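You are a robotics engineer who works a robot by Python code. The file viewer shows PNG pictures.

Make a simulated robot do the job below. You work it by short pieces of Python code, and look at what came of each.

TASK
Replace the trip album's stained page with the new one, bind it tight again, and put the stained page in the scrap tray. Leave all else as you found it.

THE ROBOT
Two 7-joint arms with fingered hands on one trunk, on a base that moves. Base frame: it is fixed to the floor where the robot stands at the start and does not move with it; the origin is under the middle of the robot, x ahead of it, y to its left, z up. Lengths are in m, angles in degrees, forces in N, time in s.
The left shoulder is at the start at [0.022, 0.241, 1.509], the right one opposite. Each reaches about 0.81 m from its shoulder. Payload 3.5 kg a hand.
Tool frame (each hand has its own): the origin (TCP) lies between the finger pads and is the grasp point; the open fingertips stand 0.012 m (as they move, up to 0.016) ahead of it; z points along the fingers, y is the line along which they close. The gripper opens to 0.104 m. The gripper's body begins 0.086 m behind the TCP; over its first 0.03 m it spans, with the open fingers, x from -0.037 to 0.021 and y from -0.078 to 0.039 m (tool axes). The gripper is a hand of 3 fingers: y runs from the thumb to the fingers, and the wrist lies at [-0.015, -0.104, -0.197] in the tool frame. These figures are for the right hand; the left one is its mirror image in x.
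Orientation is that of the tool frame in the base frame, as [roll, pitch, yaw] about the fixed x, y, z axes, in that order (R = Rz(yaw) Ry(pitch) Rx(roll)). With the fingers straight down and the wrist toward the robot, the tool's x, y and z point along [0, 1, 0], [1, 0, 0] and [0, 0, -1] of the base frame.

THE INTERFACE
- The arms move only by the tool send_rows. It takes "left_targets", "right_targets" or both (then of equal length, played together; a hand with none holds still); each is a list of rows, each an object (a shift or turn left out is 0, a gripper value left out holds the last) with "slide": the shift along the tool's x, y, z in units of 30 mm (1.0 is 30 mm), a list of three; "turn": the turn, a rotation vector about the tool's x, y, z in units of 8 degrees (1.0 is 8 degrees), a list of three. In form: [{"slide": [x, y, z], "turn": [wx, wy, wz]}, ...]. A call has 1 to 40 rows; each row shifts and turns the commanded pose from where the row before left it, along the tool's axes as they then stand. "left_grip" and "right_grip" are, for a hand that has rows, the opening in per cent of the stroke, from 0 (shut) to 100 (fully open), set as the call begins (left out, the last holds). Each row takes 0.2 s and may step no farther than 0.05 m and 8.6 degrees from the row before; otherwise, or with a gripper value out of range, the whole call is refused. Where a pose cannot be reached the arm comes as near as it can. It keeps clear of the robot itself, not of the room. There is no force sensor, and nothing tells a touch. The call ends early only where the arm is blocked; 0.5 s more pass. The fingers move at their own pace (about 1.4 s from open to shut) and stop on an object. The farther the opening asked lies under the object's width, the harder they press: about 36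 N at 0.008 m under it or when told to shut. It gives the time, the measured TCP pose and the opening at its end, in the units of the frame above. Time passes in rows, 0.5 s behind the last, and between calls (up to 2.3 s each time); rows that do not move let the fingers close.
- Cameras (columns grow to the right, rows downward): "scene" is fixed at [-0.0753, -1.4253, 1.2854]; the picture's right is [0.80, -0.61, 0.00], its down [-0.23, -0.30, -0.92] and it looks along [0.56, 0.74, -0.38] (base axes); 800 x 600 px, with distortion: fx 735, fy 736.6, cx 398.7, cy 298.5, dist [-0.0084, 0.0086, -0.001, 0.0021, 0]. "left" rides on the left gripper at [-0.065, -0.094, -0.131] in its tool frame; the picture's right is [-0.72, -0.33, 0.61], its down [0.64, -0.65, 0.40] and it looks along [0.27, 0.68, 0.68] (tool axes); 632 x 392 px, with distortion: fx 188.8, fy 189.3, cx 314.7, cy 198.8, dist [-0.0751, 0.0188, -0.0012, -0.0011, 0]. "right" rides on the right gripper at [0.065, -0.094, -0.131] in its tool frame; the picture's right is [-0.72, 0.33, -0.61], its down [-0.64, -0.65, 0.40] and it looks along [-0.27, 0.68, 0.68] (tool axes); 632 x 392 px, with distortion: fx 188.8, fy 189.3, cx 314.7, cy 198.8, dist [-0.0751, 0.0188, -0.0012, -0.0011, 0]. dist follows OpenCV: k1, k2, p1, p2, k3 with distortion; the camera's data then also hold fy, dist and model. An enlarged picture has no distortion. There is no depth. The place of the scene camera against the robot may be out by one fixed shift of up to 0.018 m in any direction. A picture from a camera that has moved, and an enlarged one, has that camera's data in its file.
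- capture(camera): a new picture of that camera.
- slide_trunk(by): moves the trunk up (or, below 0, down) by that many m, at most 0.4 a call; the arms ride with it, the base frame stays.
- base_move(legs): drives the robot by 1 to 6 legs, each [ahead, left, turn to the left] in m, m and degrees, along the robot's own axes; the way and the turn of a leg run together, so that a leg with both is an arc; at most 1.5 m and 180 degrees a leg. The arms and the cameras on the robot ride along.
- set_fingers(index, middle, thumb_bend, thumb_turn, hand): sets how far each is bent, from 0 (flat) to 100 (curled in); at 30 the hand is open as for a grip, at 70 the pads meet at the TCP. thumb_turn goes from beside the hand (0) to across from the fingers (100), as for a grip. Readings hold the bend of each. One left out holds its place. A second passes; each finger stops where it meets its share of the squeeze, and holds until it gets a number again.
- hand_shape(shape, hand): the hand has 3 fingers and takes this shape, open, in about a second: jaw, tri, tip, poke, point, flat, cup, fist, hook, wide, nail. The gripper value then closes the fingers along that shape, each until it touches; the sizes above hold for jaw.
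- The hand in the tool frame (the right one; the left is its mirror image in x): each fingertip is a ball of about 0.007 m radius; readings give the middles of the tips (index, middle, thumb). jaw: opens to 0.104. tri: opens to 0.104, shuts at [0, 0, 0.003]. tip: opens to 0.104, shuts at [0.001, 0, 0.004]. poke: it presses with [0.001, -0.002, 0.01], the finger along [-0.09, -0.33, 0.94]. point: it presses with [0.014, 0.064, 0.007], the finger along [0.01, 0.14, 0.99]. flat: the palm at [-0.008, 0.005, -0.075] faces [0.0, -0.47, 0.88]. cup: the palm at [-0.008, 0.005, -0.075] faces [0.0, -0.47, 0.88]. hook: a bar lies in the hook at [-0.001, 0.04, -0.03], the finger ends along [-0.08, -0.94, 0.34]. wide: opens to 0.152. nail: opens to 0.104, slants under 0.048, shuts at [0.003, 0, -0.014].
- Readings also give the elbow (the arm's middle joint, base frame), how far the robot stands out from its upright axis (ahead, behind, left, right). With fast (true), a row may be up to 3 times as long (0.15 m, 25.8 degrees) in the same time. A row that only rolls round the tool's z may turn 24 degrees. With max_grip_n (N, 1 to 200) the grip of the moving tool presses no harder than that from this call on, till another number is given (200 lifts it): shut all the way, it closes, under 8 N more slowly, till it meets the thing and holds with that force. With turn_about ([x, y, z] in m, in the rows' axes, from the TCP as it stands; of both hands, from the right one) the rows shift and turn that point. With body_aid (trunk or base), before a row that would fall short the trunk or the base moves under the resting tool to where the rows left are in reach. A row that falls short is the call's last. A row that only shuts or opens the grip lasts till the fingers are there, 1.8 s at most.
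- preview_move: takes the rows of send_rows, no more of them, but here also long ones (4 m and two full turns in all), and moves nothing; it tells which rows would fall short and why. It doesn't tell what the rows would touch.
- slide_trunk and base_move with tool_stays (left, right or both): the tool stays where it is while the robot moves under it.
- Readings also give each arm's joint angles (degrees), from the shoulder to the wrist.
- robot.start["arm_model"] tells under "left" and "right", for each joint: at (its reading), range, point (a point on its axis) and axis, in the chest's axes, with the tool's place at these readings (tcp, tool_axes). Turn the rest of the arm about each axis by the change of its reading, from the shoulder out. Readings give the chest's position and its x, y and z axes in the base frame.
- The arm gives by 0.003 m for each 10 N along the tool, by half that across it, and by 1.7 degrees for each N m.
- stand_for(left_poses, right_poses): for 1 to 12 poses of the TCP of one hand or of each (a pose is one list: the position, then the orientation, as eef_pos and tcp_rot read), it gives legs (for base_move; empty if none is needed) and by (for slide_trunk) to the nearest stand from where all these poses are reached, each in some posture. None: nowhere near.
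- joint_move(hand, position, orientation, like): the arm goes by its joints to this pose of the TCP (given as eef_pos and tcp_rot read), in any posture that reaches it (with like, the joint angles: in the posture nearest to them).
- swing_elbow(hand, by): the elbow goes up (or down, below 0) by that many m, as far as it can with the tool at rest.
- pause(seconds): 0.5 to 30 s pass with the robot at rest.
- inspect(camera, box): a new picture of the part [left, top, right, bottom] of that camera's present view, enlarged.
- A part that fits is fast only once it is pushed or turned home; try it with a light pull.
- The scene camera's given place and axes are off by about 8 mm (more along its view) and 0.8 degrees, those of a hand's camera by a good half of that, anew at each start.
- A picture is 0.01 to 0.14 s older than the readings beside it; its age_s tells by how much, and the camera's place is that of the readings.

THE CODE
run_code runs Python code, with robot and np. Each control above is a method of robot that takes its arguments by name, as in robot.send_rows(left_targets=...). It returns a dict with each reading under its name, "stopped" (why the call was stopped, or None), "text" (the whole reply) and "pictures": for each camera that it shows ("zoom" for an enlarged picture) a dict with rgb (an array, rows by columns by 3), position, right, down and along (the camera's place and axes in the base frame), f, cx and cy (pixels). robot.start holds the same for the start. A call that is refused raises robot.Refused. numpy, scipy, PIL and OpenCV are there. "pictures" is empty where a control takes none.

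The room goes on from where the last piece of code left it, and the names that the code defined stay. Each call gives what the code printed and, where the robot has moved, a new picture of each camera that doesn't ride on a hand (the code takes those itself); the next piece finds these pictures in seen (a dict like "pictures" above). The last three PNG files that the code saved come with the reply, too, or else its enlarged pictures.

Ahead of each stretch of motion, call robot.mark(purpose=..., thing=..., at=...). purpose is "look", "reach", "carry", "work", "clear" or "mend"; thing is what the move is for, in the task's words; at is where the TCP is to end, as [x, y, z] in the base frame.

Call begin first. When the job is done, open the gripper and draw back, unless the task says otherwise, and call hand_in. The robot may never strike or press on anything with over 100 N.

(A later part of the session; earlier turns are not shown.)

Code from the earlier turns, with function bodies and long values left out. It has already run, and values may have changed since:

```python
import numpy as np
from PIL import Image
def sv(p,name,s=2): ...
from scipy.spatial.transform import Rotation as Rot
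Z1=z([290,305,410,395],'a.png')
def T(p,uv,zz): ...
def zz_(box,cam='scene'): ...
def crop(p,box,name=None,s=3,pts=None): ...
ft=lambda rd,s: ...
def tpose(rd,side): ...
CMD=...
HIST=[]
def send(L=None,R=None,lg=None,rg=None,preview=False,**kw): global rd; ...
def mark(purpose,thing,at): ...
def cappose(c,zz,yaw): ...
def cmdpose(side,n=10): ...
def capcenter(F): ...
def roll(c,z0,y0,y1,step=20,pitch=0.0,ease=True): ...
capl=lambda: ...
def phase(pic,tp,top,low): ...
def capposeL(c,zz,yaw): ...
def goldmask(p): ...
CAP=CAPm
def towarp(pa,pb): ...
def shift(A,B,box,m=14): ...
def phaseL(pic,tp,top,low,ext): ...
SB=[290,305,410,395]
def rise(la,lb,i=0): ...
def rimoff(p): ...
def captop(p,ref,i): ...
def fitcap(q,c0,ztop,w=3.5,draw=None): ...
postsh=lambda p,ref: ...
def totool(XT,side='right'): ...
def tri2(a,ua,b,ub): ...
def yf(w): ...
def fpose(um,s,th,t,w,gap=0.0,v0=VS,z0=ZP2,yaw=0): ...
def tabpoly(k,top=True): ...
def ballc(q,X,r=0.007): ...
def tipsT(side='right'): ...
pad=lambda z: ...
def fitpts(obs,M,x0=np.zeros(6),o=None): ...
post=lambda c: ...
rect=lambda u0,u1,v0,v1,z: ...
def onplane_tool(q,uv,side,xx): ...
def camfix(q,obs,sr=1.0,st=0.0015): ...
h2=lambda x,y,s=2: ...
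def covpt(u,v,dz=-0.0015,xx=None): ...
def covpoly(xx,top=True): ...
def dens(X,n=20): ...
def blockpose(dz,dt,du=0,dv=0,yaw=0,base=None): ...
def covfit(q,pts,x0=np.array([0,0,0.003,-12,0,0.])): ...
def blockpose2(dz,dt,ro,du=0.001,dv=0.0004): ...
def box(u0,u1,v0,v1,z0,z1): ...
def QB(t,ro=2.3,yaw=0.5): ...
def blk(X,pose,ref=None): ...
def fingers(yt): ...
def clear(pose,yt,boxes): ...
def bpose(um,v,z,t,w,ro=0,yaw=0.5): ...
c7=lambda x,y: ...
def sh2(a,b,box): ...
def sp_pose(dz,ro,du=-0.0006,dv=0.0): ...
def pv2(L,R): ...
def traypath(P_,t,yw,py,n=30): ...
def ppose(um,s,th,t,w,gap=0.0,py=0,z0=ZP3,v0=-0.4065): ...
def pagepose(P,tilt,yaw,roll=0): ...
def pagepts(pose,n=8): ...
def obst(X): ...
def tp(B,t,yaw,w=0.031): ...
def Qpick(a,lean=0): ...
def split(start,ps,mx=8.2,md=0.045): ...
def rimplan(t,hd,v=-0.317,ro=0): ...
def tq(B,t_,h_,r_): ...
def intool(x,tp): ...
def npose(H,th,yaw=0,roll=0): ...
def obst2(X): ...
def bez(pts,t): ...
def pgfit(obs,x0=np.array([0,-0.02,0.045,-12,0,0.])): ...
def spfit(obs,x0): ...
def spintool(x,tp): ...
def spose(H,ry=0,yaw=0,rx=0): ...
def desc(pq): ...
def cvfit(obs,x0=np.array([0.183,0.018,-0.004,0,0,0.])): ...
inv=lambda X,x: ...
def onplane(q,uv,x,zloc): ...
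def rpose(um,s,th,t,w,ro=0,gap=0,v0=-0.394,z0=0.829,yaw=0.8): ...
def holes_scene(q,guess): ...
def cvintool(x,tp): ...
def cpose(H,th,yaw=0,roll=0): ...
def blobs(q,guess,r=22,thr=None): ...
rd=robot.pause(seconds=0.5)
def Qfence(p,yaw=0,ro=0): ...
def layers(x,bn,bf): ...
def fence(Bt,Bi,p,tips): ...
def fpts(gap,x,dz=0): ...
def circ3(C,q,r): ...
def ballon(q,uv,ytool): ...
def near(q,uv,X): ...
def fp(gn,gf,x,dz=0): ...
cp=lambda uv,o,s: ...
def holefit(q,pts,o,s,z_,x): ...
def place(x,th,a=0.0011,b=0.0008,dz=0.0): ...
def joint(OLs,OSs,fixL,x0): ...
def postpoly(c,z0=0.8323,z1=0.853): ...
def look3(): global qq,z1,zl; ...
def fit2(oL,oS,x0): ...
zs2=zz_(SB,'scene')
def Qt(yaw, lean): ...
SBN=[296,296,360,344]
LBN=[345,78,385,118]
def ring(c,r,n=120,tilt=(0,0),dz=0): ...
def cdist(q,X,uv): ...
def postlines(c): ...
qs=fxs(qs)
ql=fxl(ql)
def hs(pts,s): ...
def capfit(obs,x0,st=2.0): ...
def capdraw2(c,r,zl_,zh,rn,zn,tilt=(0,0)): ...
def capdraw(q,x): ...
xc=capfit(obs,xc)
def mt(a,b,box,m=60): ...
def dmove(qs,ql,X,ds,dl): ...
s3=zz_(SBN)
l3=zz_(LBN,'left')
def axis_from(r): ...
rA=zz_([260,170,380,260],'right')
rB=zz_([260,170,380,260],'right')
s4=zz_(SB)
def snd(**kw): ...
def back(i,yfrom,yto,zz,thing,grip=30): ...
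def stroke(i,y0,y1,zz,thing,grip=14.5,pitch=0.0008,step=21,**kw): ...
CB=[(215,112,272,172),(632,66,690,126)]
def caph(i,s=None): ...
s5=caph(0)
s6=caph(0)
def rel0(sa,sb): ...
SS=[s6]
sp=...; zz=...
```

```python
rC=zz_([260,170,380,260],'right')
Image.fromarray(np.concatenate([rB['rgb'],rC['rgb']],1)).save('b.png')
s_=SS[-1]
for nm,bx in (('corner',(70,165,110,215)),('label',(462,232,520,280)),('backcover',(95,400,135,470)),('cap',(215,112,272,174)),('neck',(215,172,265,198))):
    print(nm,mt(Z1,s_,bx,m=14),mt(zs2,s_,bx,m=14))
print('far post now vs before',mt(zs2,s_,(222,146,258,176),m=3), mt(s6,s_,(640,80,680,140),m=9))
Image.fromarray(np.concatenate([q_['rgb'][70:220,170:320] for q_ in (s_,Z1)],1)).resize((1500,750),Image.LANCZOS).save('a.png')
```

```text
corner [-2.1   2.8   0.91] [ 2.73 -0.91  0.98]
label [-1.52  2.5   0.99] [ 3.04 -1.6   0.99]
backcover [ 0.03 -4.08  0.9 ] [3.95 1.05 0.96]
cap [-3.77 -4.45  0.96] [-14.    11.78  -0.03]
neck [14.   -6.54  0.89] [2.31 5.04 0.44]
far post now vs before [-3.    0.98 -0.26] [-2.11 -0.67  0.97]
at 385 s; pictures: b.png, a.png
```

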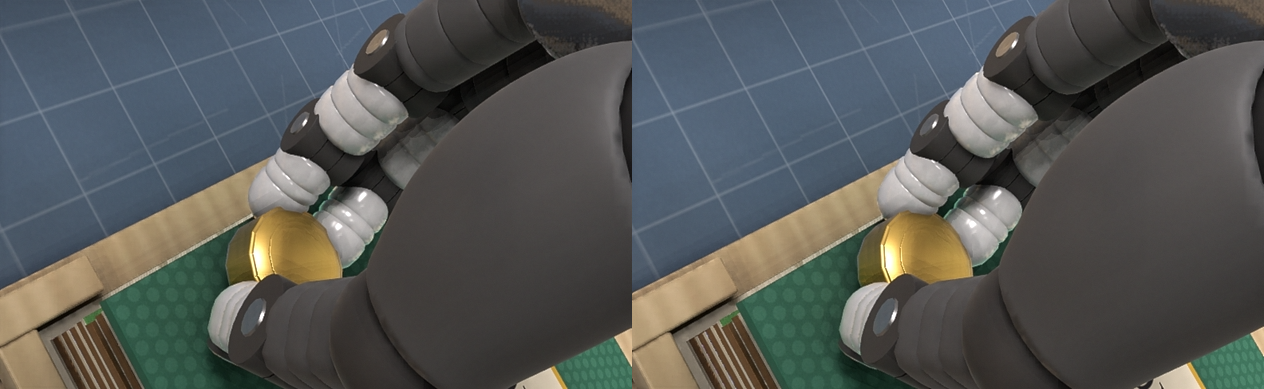

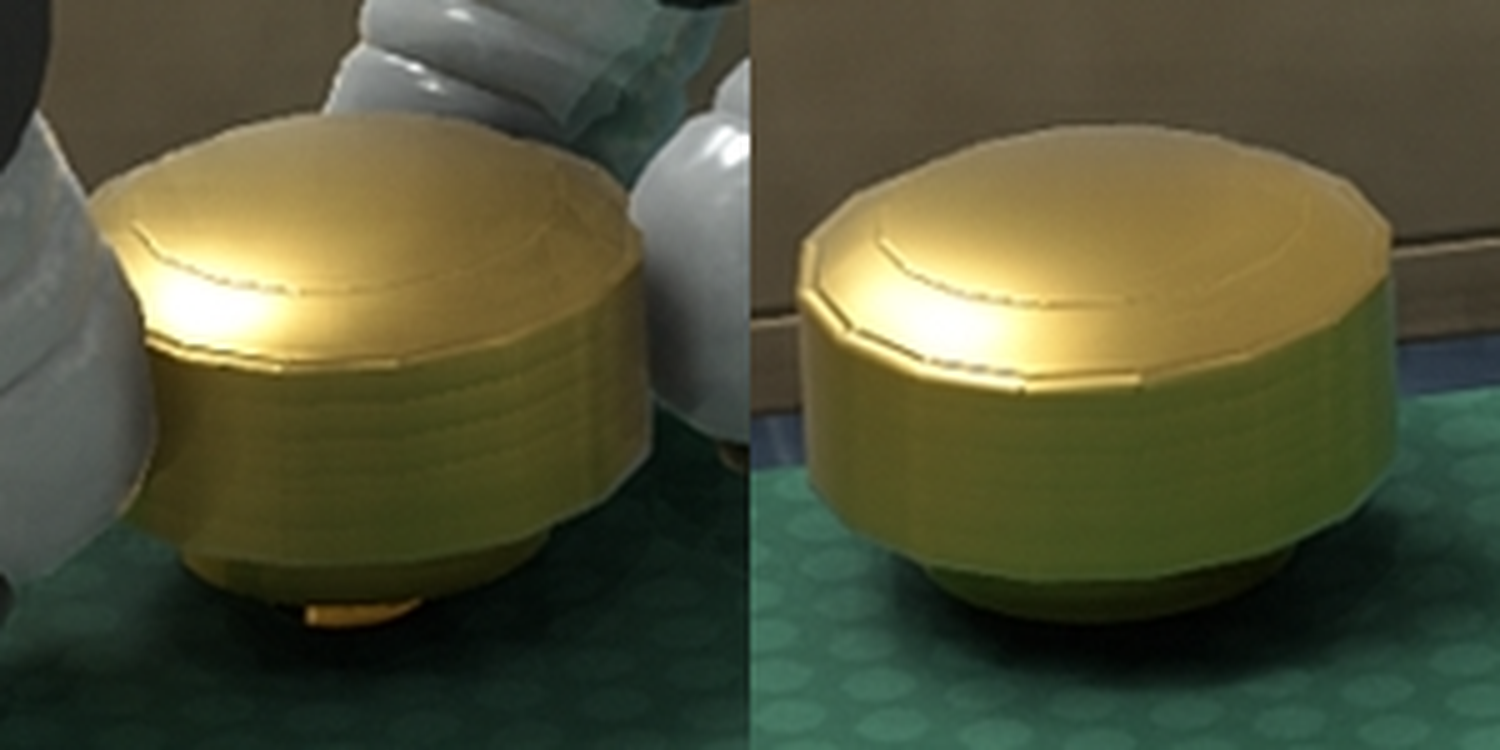

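```python
zz=0.8576
back(0,27,263,zz,'near screw cap'); stroke(0,263,27,zz,'near screw cap')
s_=caph(0); rel0(sp,s_); sp=s_; SS.append(s_)
for nm,bx in (('corner',(70,165,110,215)),('label',(462,232,520,280))): print(nm,mt(zs2,s_,bx,m=14))
Image.fromarray(np.concatenate([q_['rgb'][70:220,170:320] for q_ in (s_,Z1)],1)).resize((1500,750),Image.LANCZOS).save('a.png')
```

```text
right t 389.1 at [ 0.6246 -0.4189  0.8597] err mm [ 0.5 -1.6  2.1] deg [0.1 0.1 0. ] w 0.0296 q [68.1, 13.6, -114.1, 98.6, 78.0, -98.6, -149.9]
right t 392.8 at [ 0.62   -0.4139  0.8596] err mm [0.1 0.3 2.5] deg [ 0.4  0.1 -0.3] w 0.0164 q [-4.4, 36.9, -53.2, 129.6, -15.8, -72.3, 57.2]
    [ 0.0065  0.0128  0.0036 -0.011   0.0157  0.004  -0.0004 -0.0159  0.0027] [-0.0044  0.001   0.0091] [ 0.6229 -0.4174]
cap 0 shift px [-1.78 -2.1   0.96] above tight mm 0.49
cap [2.27 2.72 0.99] cover [2.06 0.4  0.99] down mm 0.54
corner [ 5.13 -0.65  0.97]
label [ 5.17 -0.97  0.99]
at 393 s; pictures: scene, a.png
```

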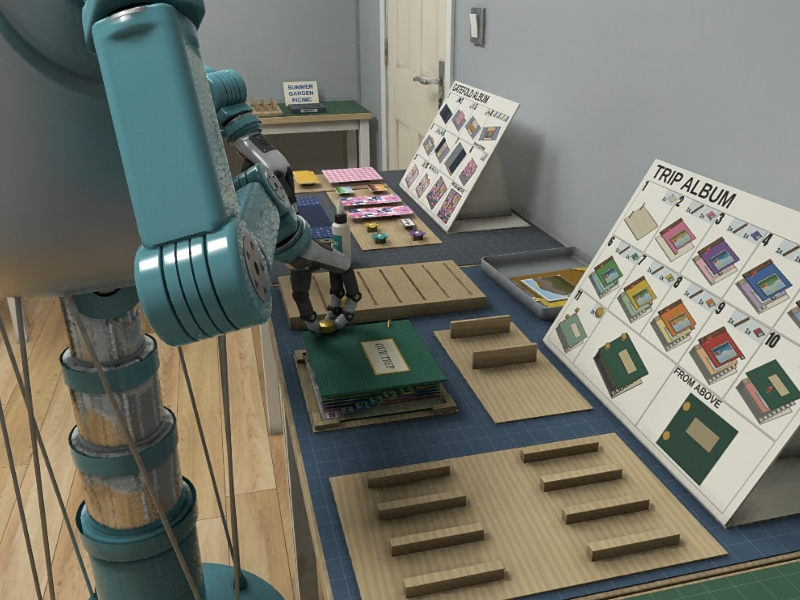

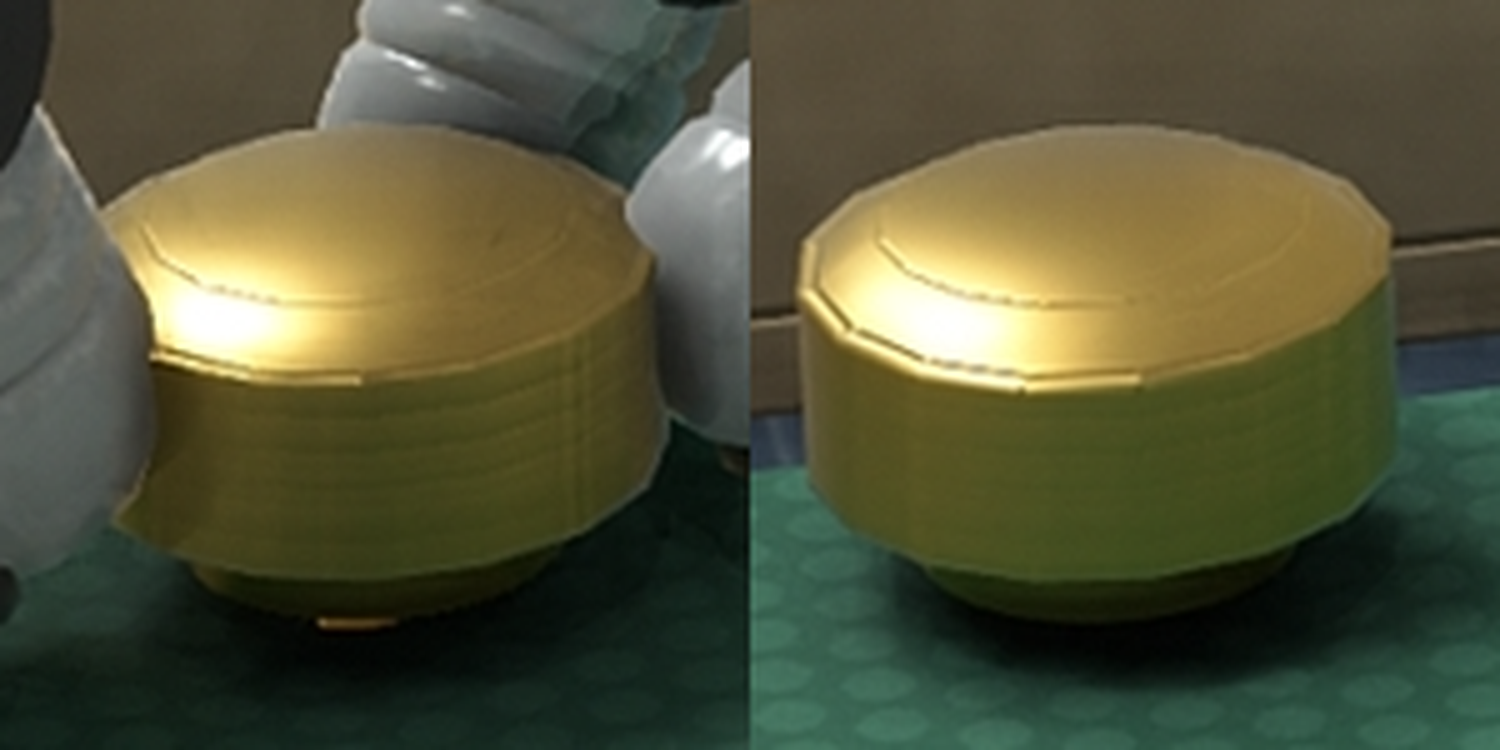

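```python
cp=cmdpose('right'); print(cp[0],CMD['right'][0],(cp[0]-CMD['right'][0])*1e3,np.degrees(Rot.from_matrix(cp[1]@CMD['right'][1].T).as_rotvec()))
```

```text
[ 0.6202 -0.4143  0.8595] [ 0.6198 -0.4142  0.8571] [ 0.3994 -0.1161  2.4739] [ 0.0307 -0.1558 -0.3468]
at 393 s; pictures: scene
```

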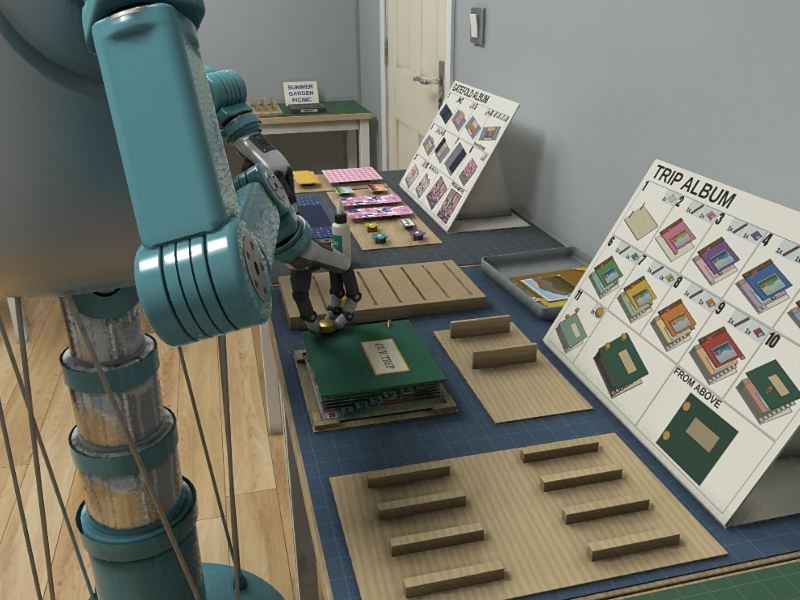

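```python
CMD['right']=cp
zz=0.8572
ps=roll(CAP[0],zz,27,230,step=22); 
mark('reach','near screw cap',ps[-1][0]); snd(R=[cappose(CAP[0],zz+.001,27),cappose(CAP[0],zz,33)]+ps[1:],rg=28) if False else None
ps=roll(CAP[0],zz,33,230,step=22,ease=False); ps=ps[:-1]+[cappose(CAP[0],zz,222),cappose(CAP[0],zz,230)]
snd(R=[(cp[0],cp[1]),cappose(CAP[0],zz,33)]+ps,rg=28)
mark('work','near screw cap',cappose(CAP[0],zz,160)[0])
snd(R=[CMD['right']]*2+roll(CAP[0],zz,230,180,step=14),rg=9,max_grip_n=60)
print(ft(rd,'right').ravel(),capcenter(ft(rd,'right')),axis_from(rd)[0])
RB=[285,200,345,245]
t1=zz_(SB); u1=zz_(RB,'right'); caph(0,t1); rel0(sp,t1)
Image.fromarray(np.concatenate([q_['rgb'][70:220,170:320] for q_ in (t1,Z1)],1)).resize((1500,750),Image.LANCZOS).save('a.png'); sv(u1,'b.png',1.5)
```

```text
right t 396.6 at [ 0.6235 -0.4189  0.859 ] err mm [-0.  -0.1  1.8] deg [-0.3 -0.   0.2] w 0.0302 q [63.9, 19.9, -104.7, 93.1, 87.2, -94.1, -133.2]
right t 399.1 at [ 0.6219 -0.4255  0.8573] err mm [ 0.7 -5.6  0.1] deg [-0.5 -0.1  0.3] w 0.0132 q [58.5, 34.6, -95.4, 96.9, 95.2, -75.9, -103.5]
[ 0.0061  0.0039  0.0019 -0.0107  0.0179  0.005   0.0023 -0.0099  0.0013] [-0.0095  0.0023  0.0086] [ 0.6195 -0.4161]
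cap 0 shift px [22.   22.    0.59] above tight mm -5.17
cap [ 9.    9.   -0.01] cover [-8.15 -4.73  0.75] down mm 3.23
at 399 s; pictures: scene, a.png, b.png
```

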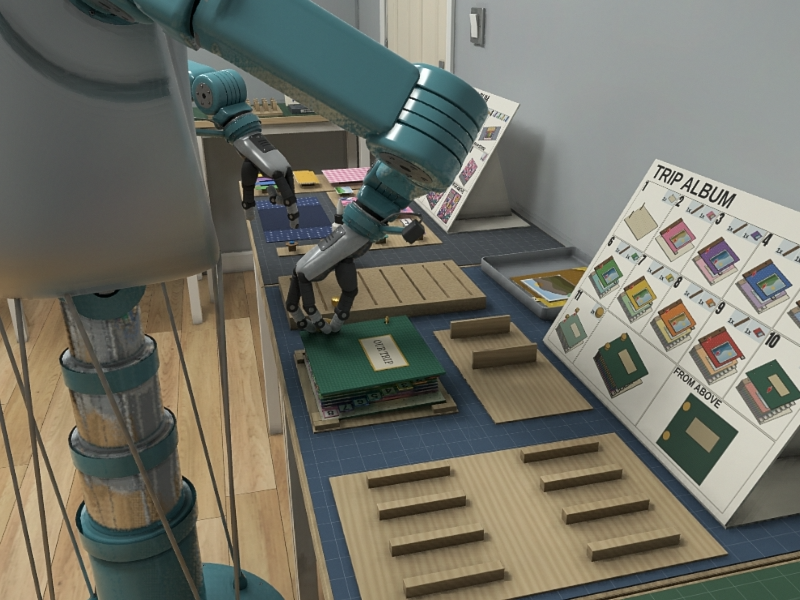

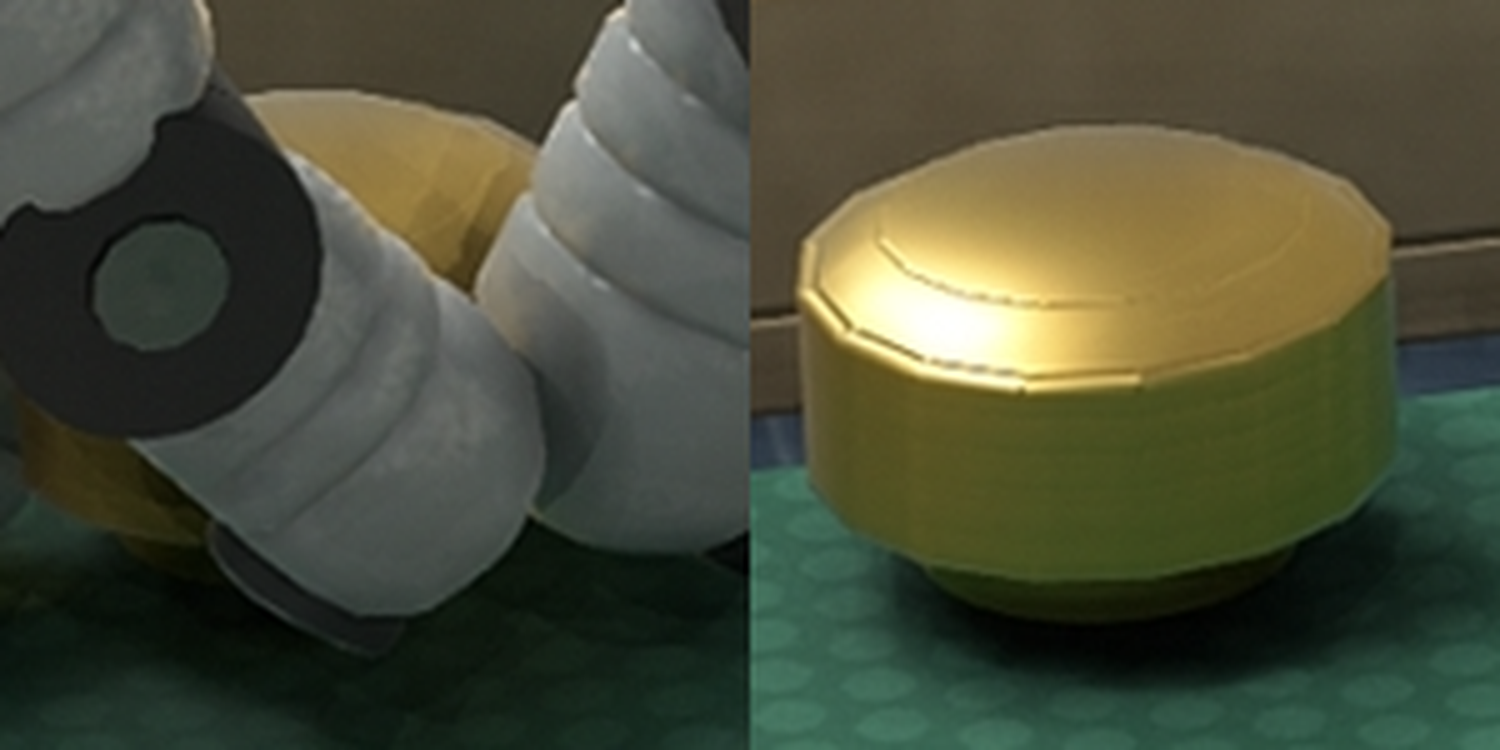

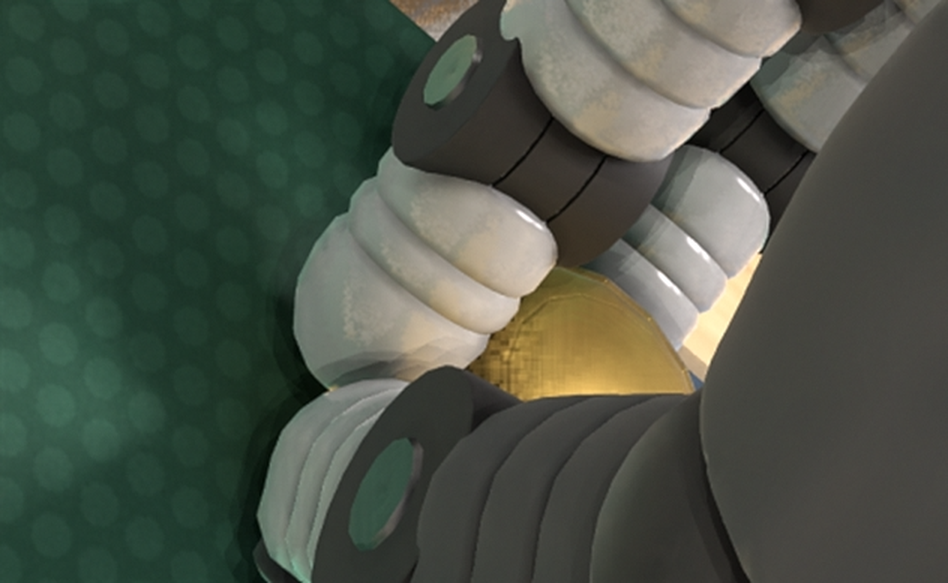

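```python
za=zz_([280,290,480,440]); sv(za,'a.png',1.5)
zl=zz_([290,20,430,140],'left'); sv(zl,'b.png',1.6)
cr=robot.capture(camera='right')['pictures']['right']; sv(cr,'c.png',2)
```

```text
at 399 s; pictures: a.png, b.png, c.png
```

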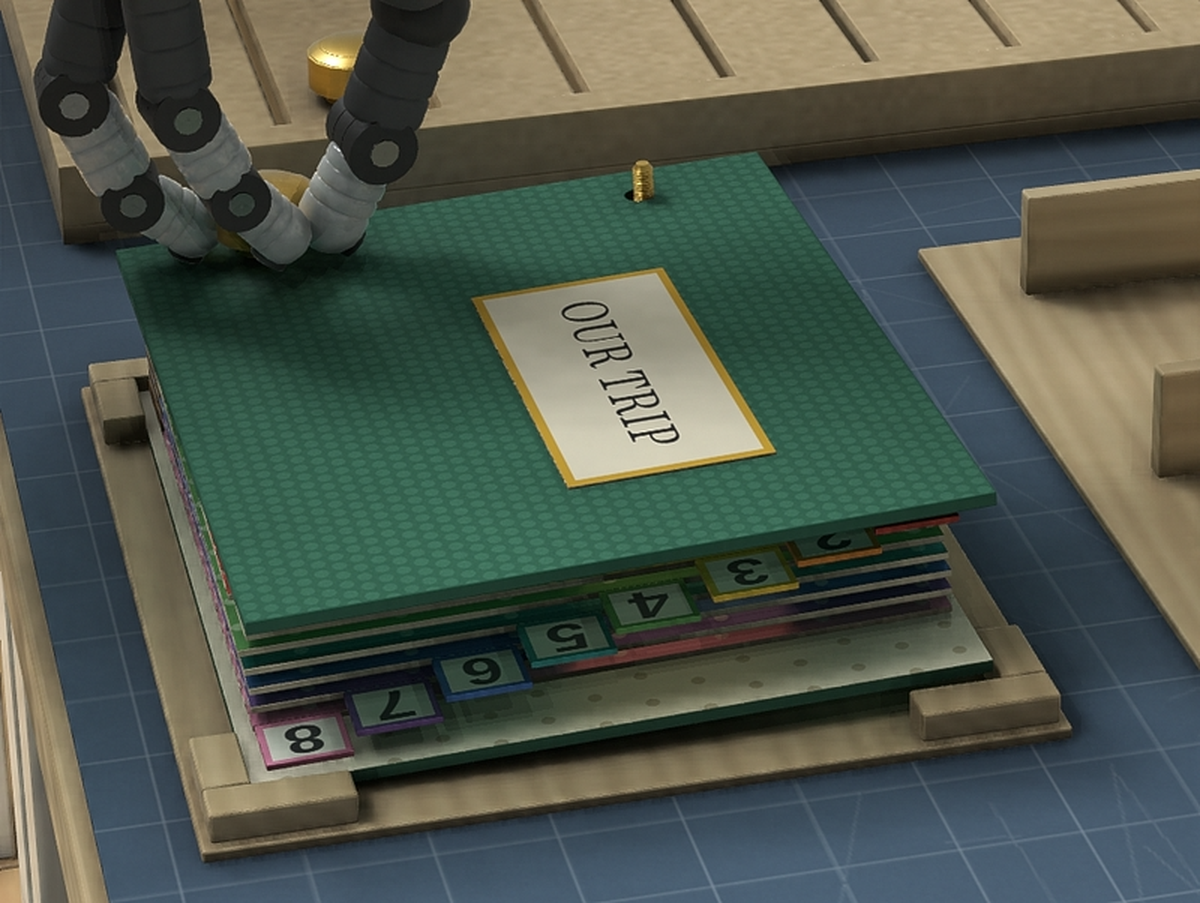

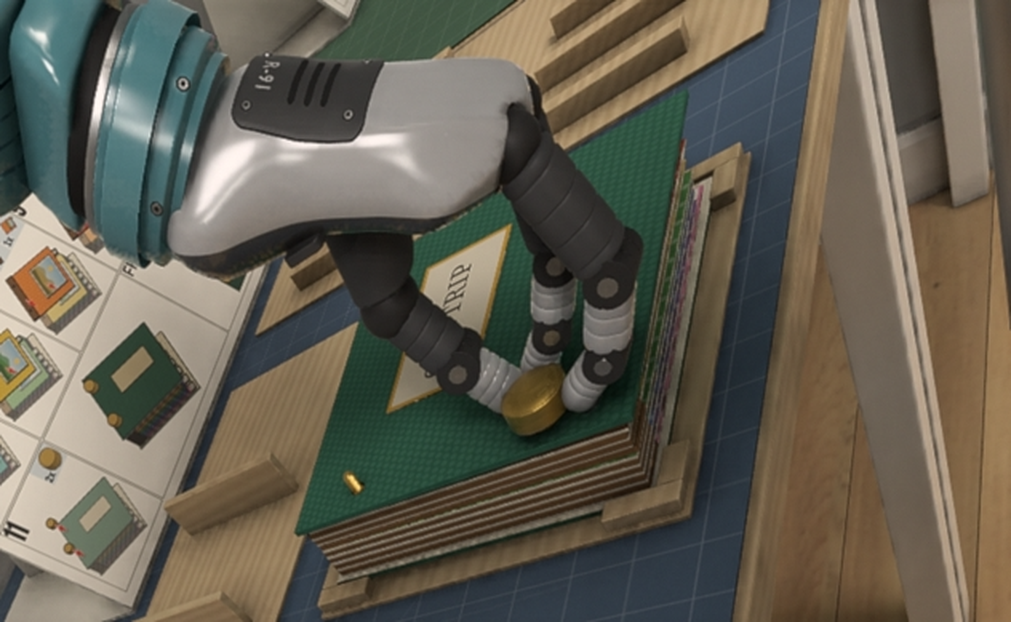

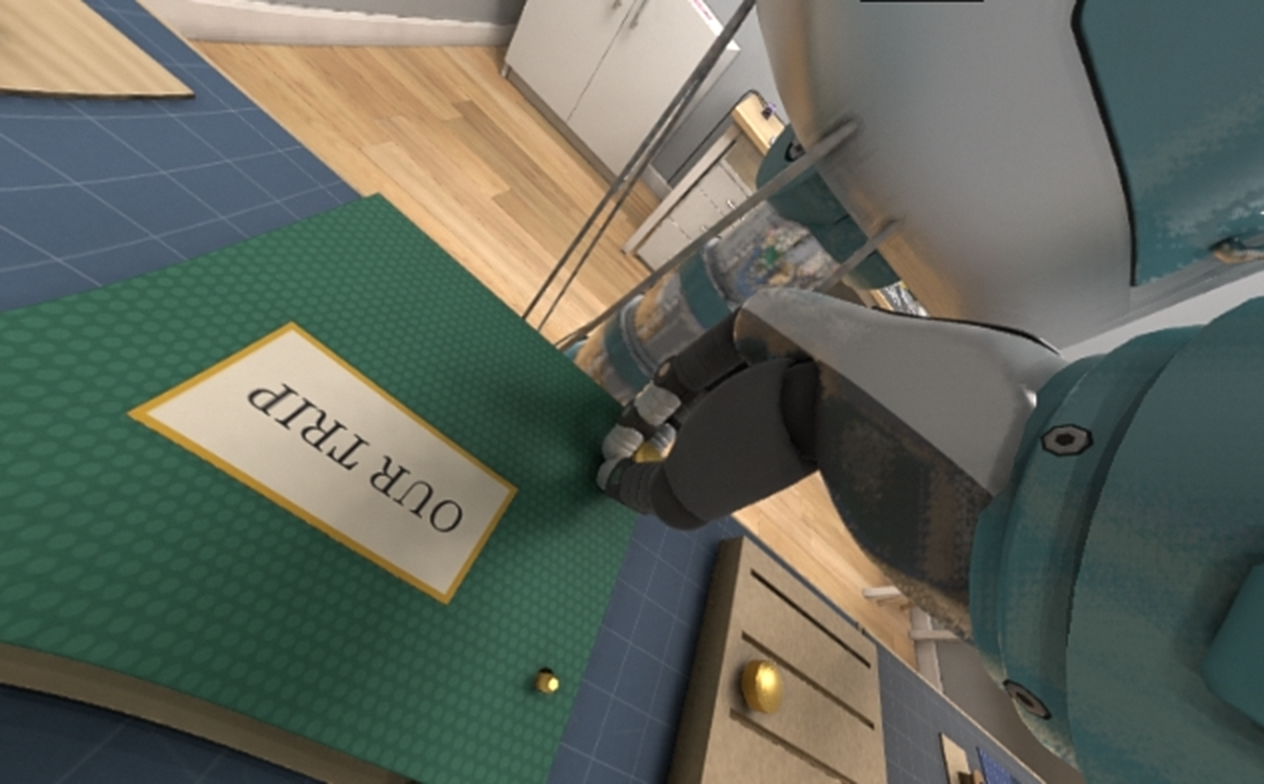

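```python
mark('mend','near screw cap',CMD['right'][0]); snd(R=[CMD['right']]*3,rg=28)
print(ft(rd,'right').ravel())
za=zz_([280,290,480,440]); sv(za,'a.png',1.5)
t2=zz_(SB); caph(0,t2); rel0(sp,t2)
Image.fromarray(np.concatenate([q_['rgb'][70:220,170:320] for q_ in (t2,Z1)],1)).resize((1500,750),Image.LANCZOS).save('b.png')
for k in range(0,26):
    c_,r=HIST[k]
    for s in ('left','right'):
        if s not in c_: continue
        P_,Q_=c_[s]
        if abs(P_[1]+.416)<.01 and P_[2]<.87 and Q_[2,2]<-.98:
            F=ft(r,s); print(k,r['clock'],s,P_.round(4),round(np.degrees(np.arctan2(Q_[1,1],Q_[0,1]))),'err',((tpose(r,s)[0]-P_)*1e3).round(1),'w',r[s+'_width'],(F*1e3).round(1).ravel(),(capcenter(F)*1e3).round(1))
```

```text
right t 400.8 at [ 0.6208 -0.4187  0.8567] err mm [-0.4  1.2 -0.5] deg [ 0.  -0.2  0.2] w 0.0302 q [58.5, 34.2, -95.3, 96.7, 95.2, -75.5, -103.5]
[ 0.0068  0.0216  0.0041 -0.0114  0.022   0.0036 -0.0004 -0.0227  0.0033]
cap 0 shift px [-6.63 -2.37  0.97] above tight mm 0.56
cap [-8.07 -0.93  0.97] cover [-7.11 -6.96  0.63] down mm 1.42
1 10.4 right [ 0.62   -0.4139  0.857 ] 32 err [ 0.8 -0.4  0.5] w 0.0371 [  5.3  26.8   4.   -9.9  27.6   4.4  -0.9 -28.1   2.4] [-3.7  0.7 20.6]
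2 12.1 right [ 0.62   -0.4139  0.857 ] 32 err [-0.5  0.1  0.6] w 0.012 [  5.8  10.9   4.1 -11.3  15.1   4.3  -0.2 -16.    2.8] [-5.9  0.2  8.9]
3 13.8 right [ 0.6197 -0.4164  0.857 ] 88 err [-5.7  2.2  1.9] w 0.0078 [  6.1   3.1   1.5 -11.5  12.3   3.5   8.   -5.4  -0.3] [-7.8 -2.1  7.9]
4 14.9 right [ 0.6197 -0.4164  0.857 ] 88 err [ 0.9 -0.5  0.4] w 0.0412 [  5.1  27.    3.8 -11.   26.8   4.2  -0.9 -28.5   2.9] [-2.6  0.4 20.7]
5 15.6 right [ 0.622  -0.4171  0.857 ] 88 err [-0.4 -0.1 -0.1] w 0.0286 [  5.7  16.7   4.1 -10.7  19.3   2.9   0.8 -18.5   2.6] [-5.2  1.  12.1]
6 17.4 right [ 0.6226 -0.4174  0.857 ] 122 err [-0.9  0.2  0.3] w 0.0201 [  7.7  15.6   4.3 -11.1  15.9   3.2   1.4 -15.7   1.6] [-1.9  2.   9.7]
7 18.7 right [ 0.6234 -0.4172  0.857 ] 156 err [-0.7  0.6 -0.4] w 0.0204 [  6.1  17.9   3.6 -11.1  15.9   3.2  -1.4 -15.8   1.8] [-0.8  2.4  9.9]
8 19.9 right [ 0.6233 -0.4163  0.857 ] 156 err [-0.9 -0.2 -0.6] w 0.0173 [  5.2  16.7   4.1 -10.8  13.6   2.7  -1.4 -14.7   2.1] [-0.3  2.1  8.6]
9 21.4 right [ 0.6238 -0.4157  0.857 ] -170 err [ 0.2 -2.9 -1. ] w 0.0169 [  5.4  15.6   3.9 -11.4  15.    3.6   4.  -15.1   2.1] [-2.5  1.3  9.3]
12 30.5 left [ 0.6213 -0.4165  0.857 ] -22 err [ 0.  -0.3 -0.5] w 0.0397 [ -6.   26.6   3.7  10.8  27.6   4.4   0.2 -27.7   3.3] [ 4.   0.9 20.6]
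13 32.3 left [ 0.6213 -0.4165  0.857 ] -22 err [-1.4 -2.1  0. ] w 0.0168 [ -7.4  13.8   2.9  10.6  16.2   3.9   0.4 -15.    1.8] [3.3 2.  9. ]
14 33.6 left [ 0.6213 -0.4165  0.863 ] -22 err [-1.8 -0.7 -4.7] w 0.0172 [ -5.6  14.7   4.4  12.5  16.2   3.    0.  -15.    2.2] [4.6 2.  9.3]
15 34.8 left [ 0.6213 -0.4165  0.867 ] -22 err [-1.7 -0.3 -5.5] w 0.0172 [ -5.6  14.7   4.4  10.9  16.4   4.2  -1.5 -16.6   2.5] [ 4.2  0.8 10. ]
16 35.9 left [ 0.6213 -0.4165  0.8562] -22 err [0.  2.7 0.4] w 0.0249 [ -6.4  20.1   4.2  10.4  21.    4.1  -1.1 -20.9   3.1] [ 3.   1.2 14.2]
17 37.1 left [ 0.6213 -0.4165  0.8562] -22 err [-1.2  0.6  0. ] w 0.0142 [ -7.1  15.2   3.5  10.9  14.5   2.8  -0.7 -14.8   1.7] [1.4 2.  8.7]
18 38.6 left [ 0.6213 -0.4165  0.8662] -22 err [-2.8 -0.4 -7.2] w 0.0143 [ -5.8  16.3   3.9  10.7  15.1   3.9   0.1 -14.2   2.1] [1.5 2.6 8.5]
19 41.3 left [ 0.6221 -0.4172  0.858 ] 12 err [-1.7  0.5 -0.2] w 0.0141 [ -8.1  14.    4.   10.8  13.7   3.8  -2.4 -15.8   3.3] [1.1 1.  8.9]
20 43.0 left [ 0.6221 -0.4172  0.862 ] 12 err [-1.3  0.6 -3.2] w 0.0147 [ -8.1  14.    4.   11.6  14.4   2.5  -0.9 -15.1   2.2] [2.  1.8 8.8]
21 46.4 left [ 0.711  -0.4157  0.8685] -50 err [-1.6 -0.3  0.9] w 0.0343 [ -5.9  25.3   3.9  10.8  25.1   4.   -0.1 -25.    3. ] [ 2.2  1.4 18.2]
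22 47.5 left [ 0.7118 -0.4164  0.8567] -50 err [0.2 0.3 0.8] w 0.0252 [ -6.2  21.9   3.9  10.1  21.1   5.1   0.  -24.    4.5] [ 0.9  0.2 15.9]
23 48.9 left [ 0.7118 -0.4164  0.8567] -50 err [0.1 1.1 1.4] w 0.0125 [-10.4  15.1   4.5  10.8  13.2   3.2   0.9 -14.7   2.9] [-0.9  2.4  8.9]
24 50.5 left [ 0.7122 -0.4174  0.857 ] -16 err [-1.6 -3.5  0.8] w 0.014 [ -6.3  11.5   2.7  11.1  15.6   3.4   2.1 -15.    3. ] [5.3 1.4 8.4]
at 401 s; pictures: scene, a.png, b.png
```

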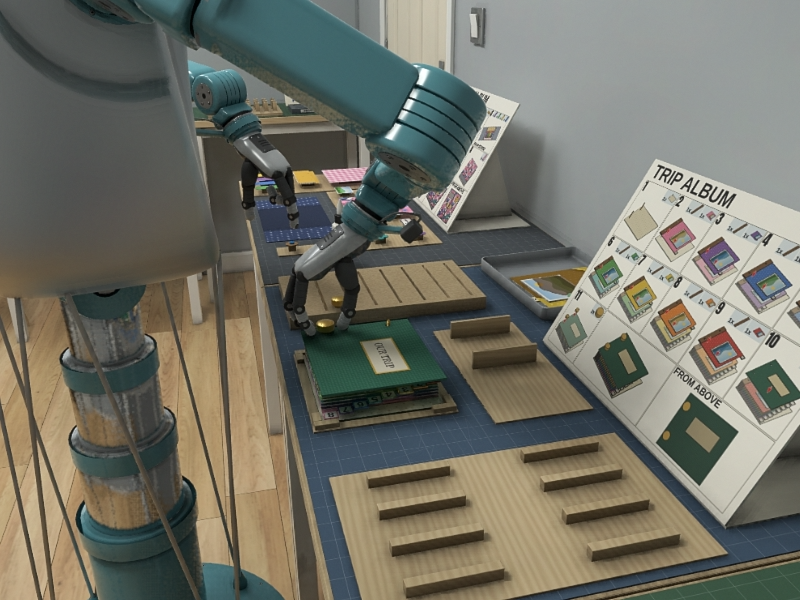

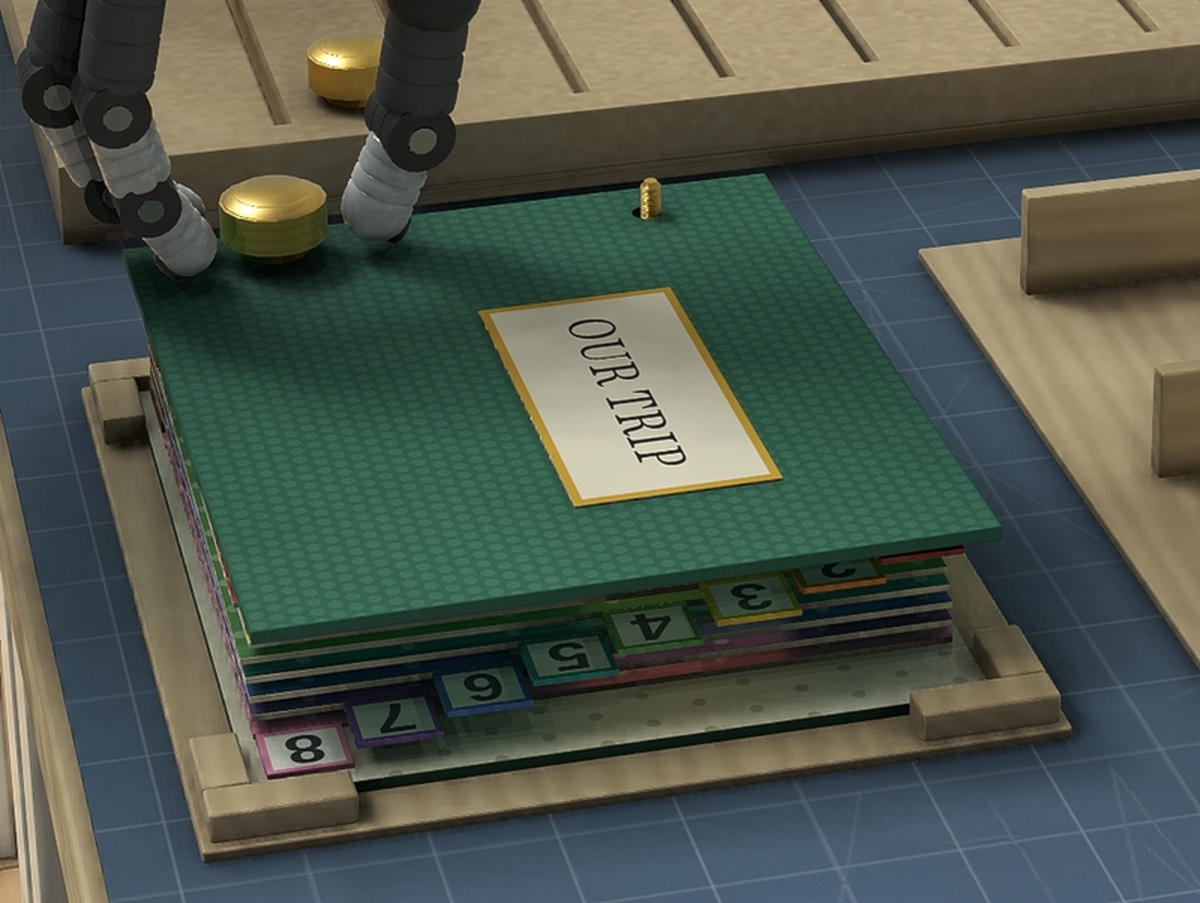

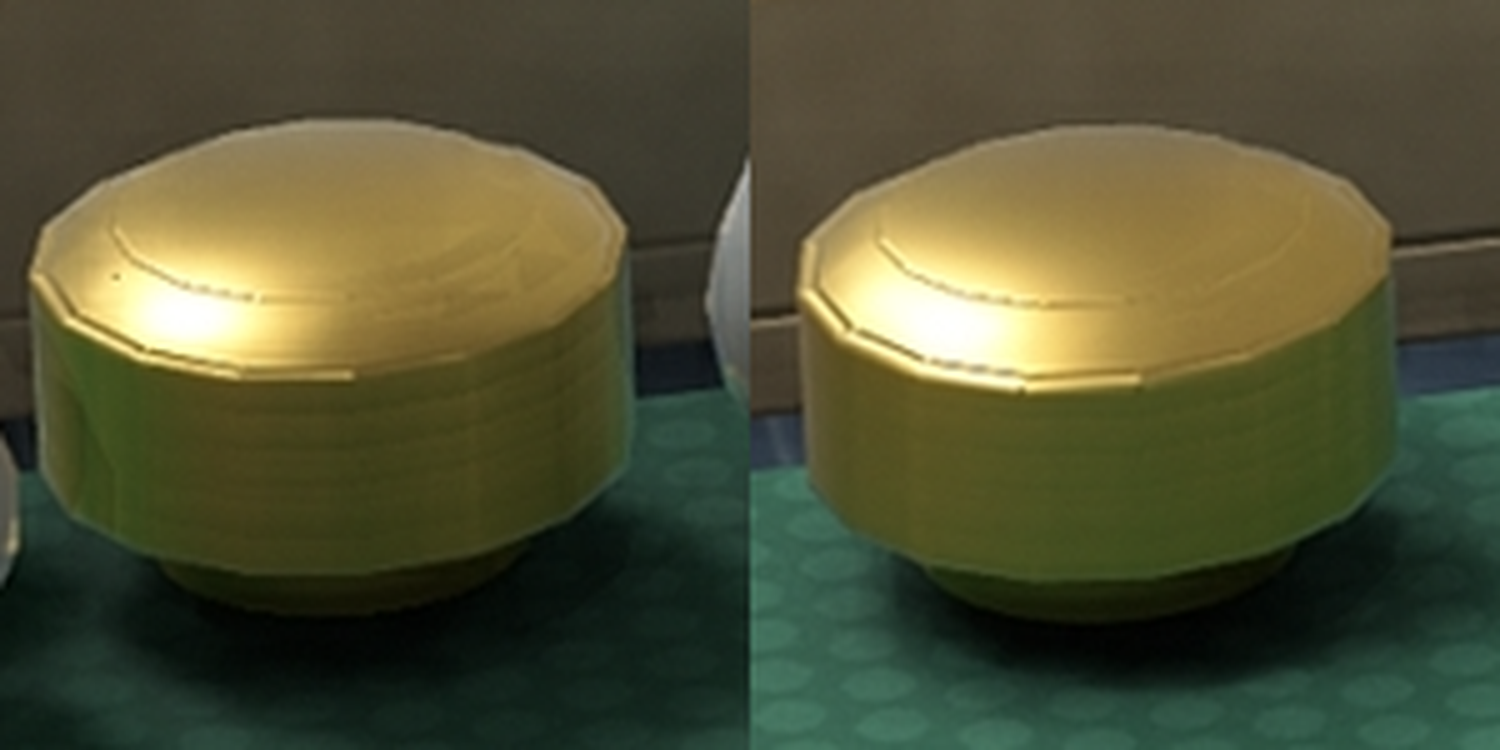

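```python
s7=zz_(SBN); l7=zz_(LBN,'left'); r7=zz_([260,170,380,260],'right')
ds=mt(s3,s7,(320,300,450,420),60); dl=mt(l3,l7,(290,110,370,200)); print(ds,dl)
for nm,bx in (('block',(500,320,632,389)),('mat',(575,340,632,389))): print(nm,mt(l3,l7,bx,8))
Image.fromarray(np.concatenate([l3['rgb'],l7['rgb']],1)).save('b.png')
Image.fromarray(np.concatenate([s3['rgb'],s7['rgb']],1)).save('a.png')
Image.fromarray(np.concatenate([rA['rgb'],r7['rgb']],1)).save('c.png')
for nm,bx in (('farpost',(645,85,675,125)),('backedge',(100,400,140,470)),('corner',(70,165,110,215)),('label',(462,232,520,280)),('cap',(215,104,272,174))):
    print(nm,mt(sp,t2,bx,m=14))
```

```text
[-1.29 21.86  0.97] [ 6.29 14.23  0.95]
block [-0.72  0.    0.91]
mat [-1.09 -2.19  0.99]
farpost [-6.59 -1.74  0.95]
backedge [-6.02  0.06  0.9 ]
corner [-14.    -0.62   0.48]
label [-4.28 -3.9   0.99]
cap [-8.07 -0.93  0.97]
at 401 s; pictures: b.png, a.png, c.png
```

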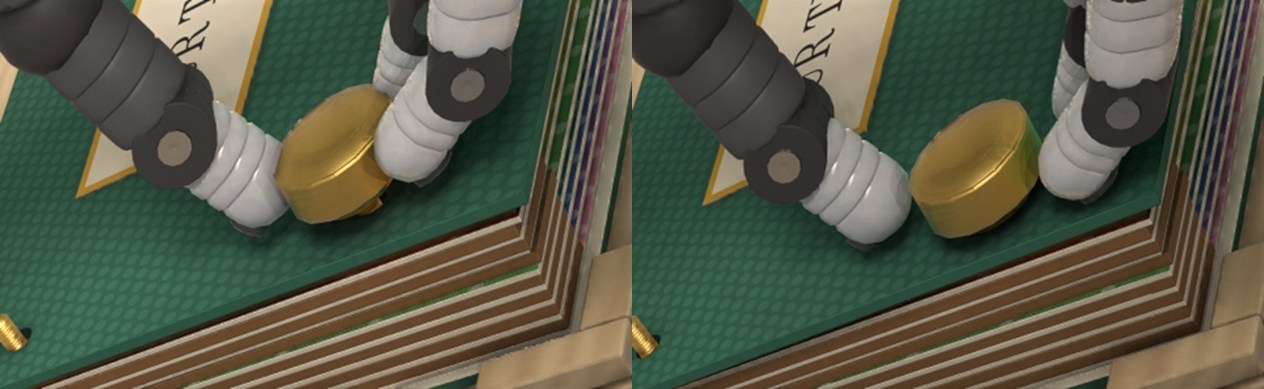

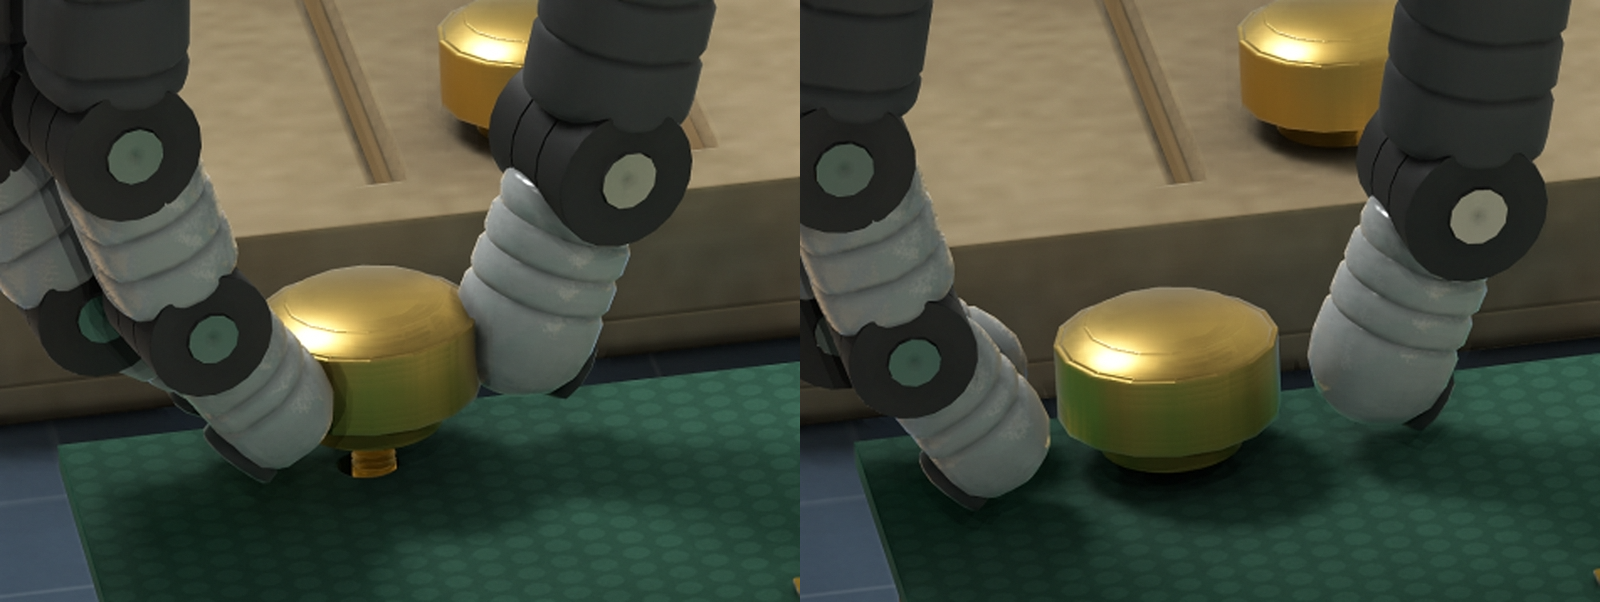

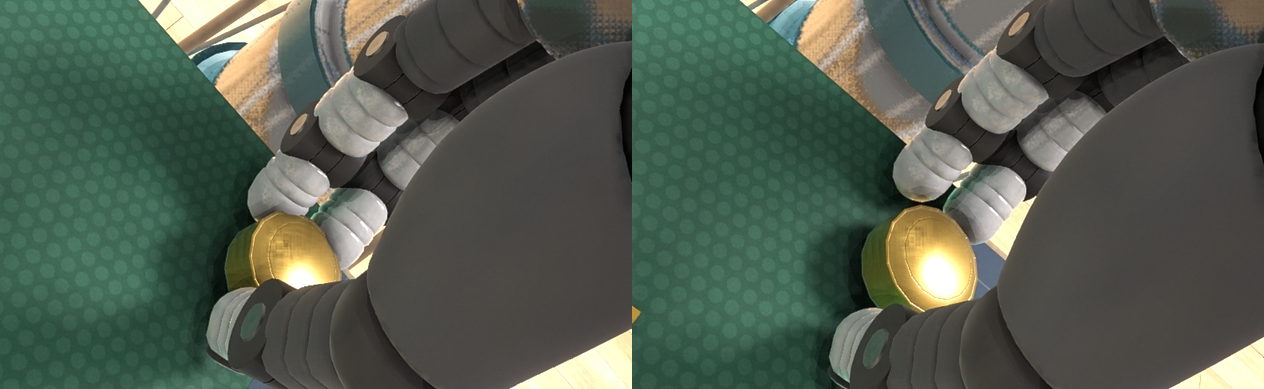

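```python
dm7=dmove(qs,ql,xc[:3],np.array([-1.29,21.86]),np.array([7.3,16.2]))
# facets: fit a 16-gon to the cap's outline and rim in a picture
def poly(c,r,ph,dz): 
    t=np.radians(ph+22.5*np.arange(17)); return np.c_[c[0]+r*np.cos(t),c[1]+r*np.sin(t),np.full(17,c[2]+dz)]
def vang(q,uv,c,z_):
    X=T(q,uv,z_); return np.degrees(np.arctan2(X[1]-c[1],X[0]-c[0])),np.hypot(X[0]-c[0],X[1]-c[1])*1e3
a_=crop(s7,(240,275,500,480),'a.png',5) if False else None
Image.fromarray(s7['rgb'][275:480,240:500]).resize((1300,1025),Image.LANCZOS).save('a.png')
RB=[290,205,338,241]
u2=zz_(RB,'right'); sv(u2,'b.png',2)
```

```text
move mm [-0.16  1.05 -3.17] res [-0.3  0.3 -0.8 -0.1]
at 401 s; pictures: a.png, b.png
```

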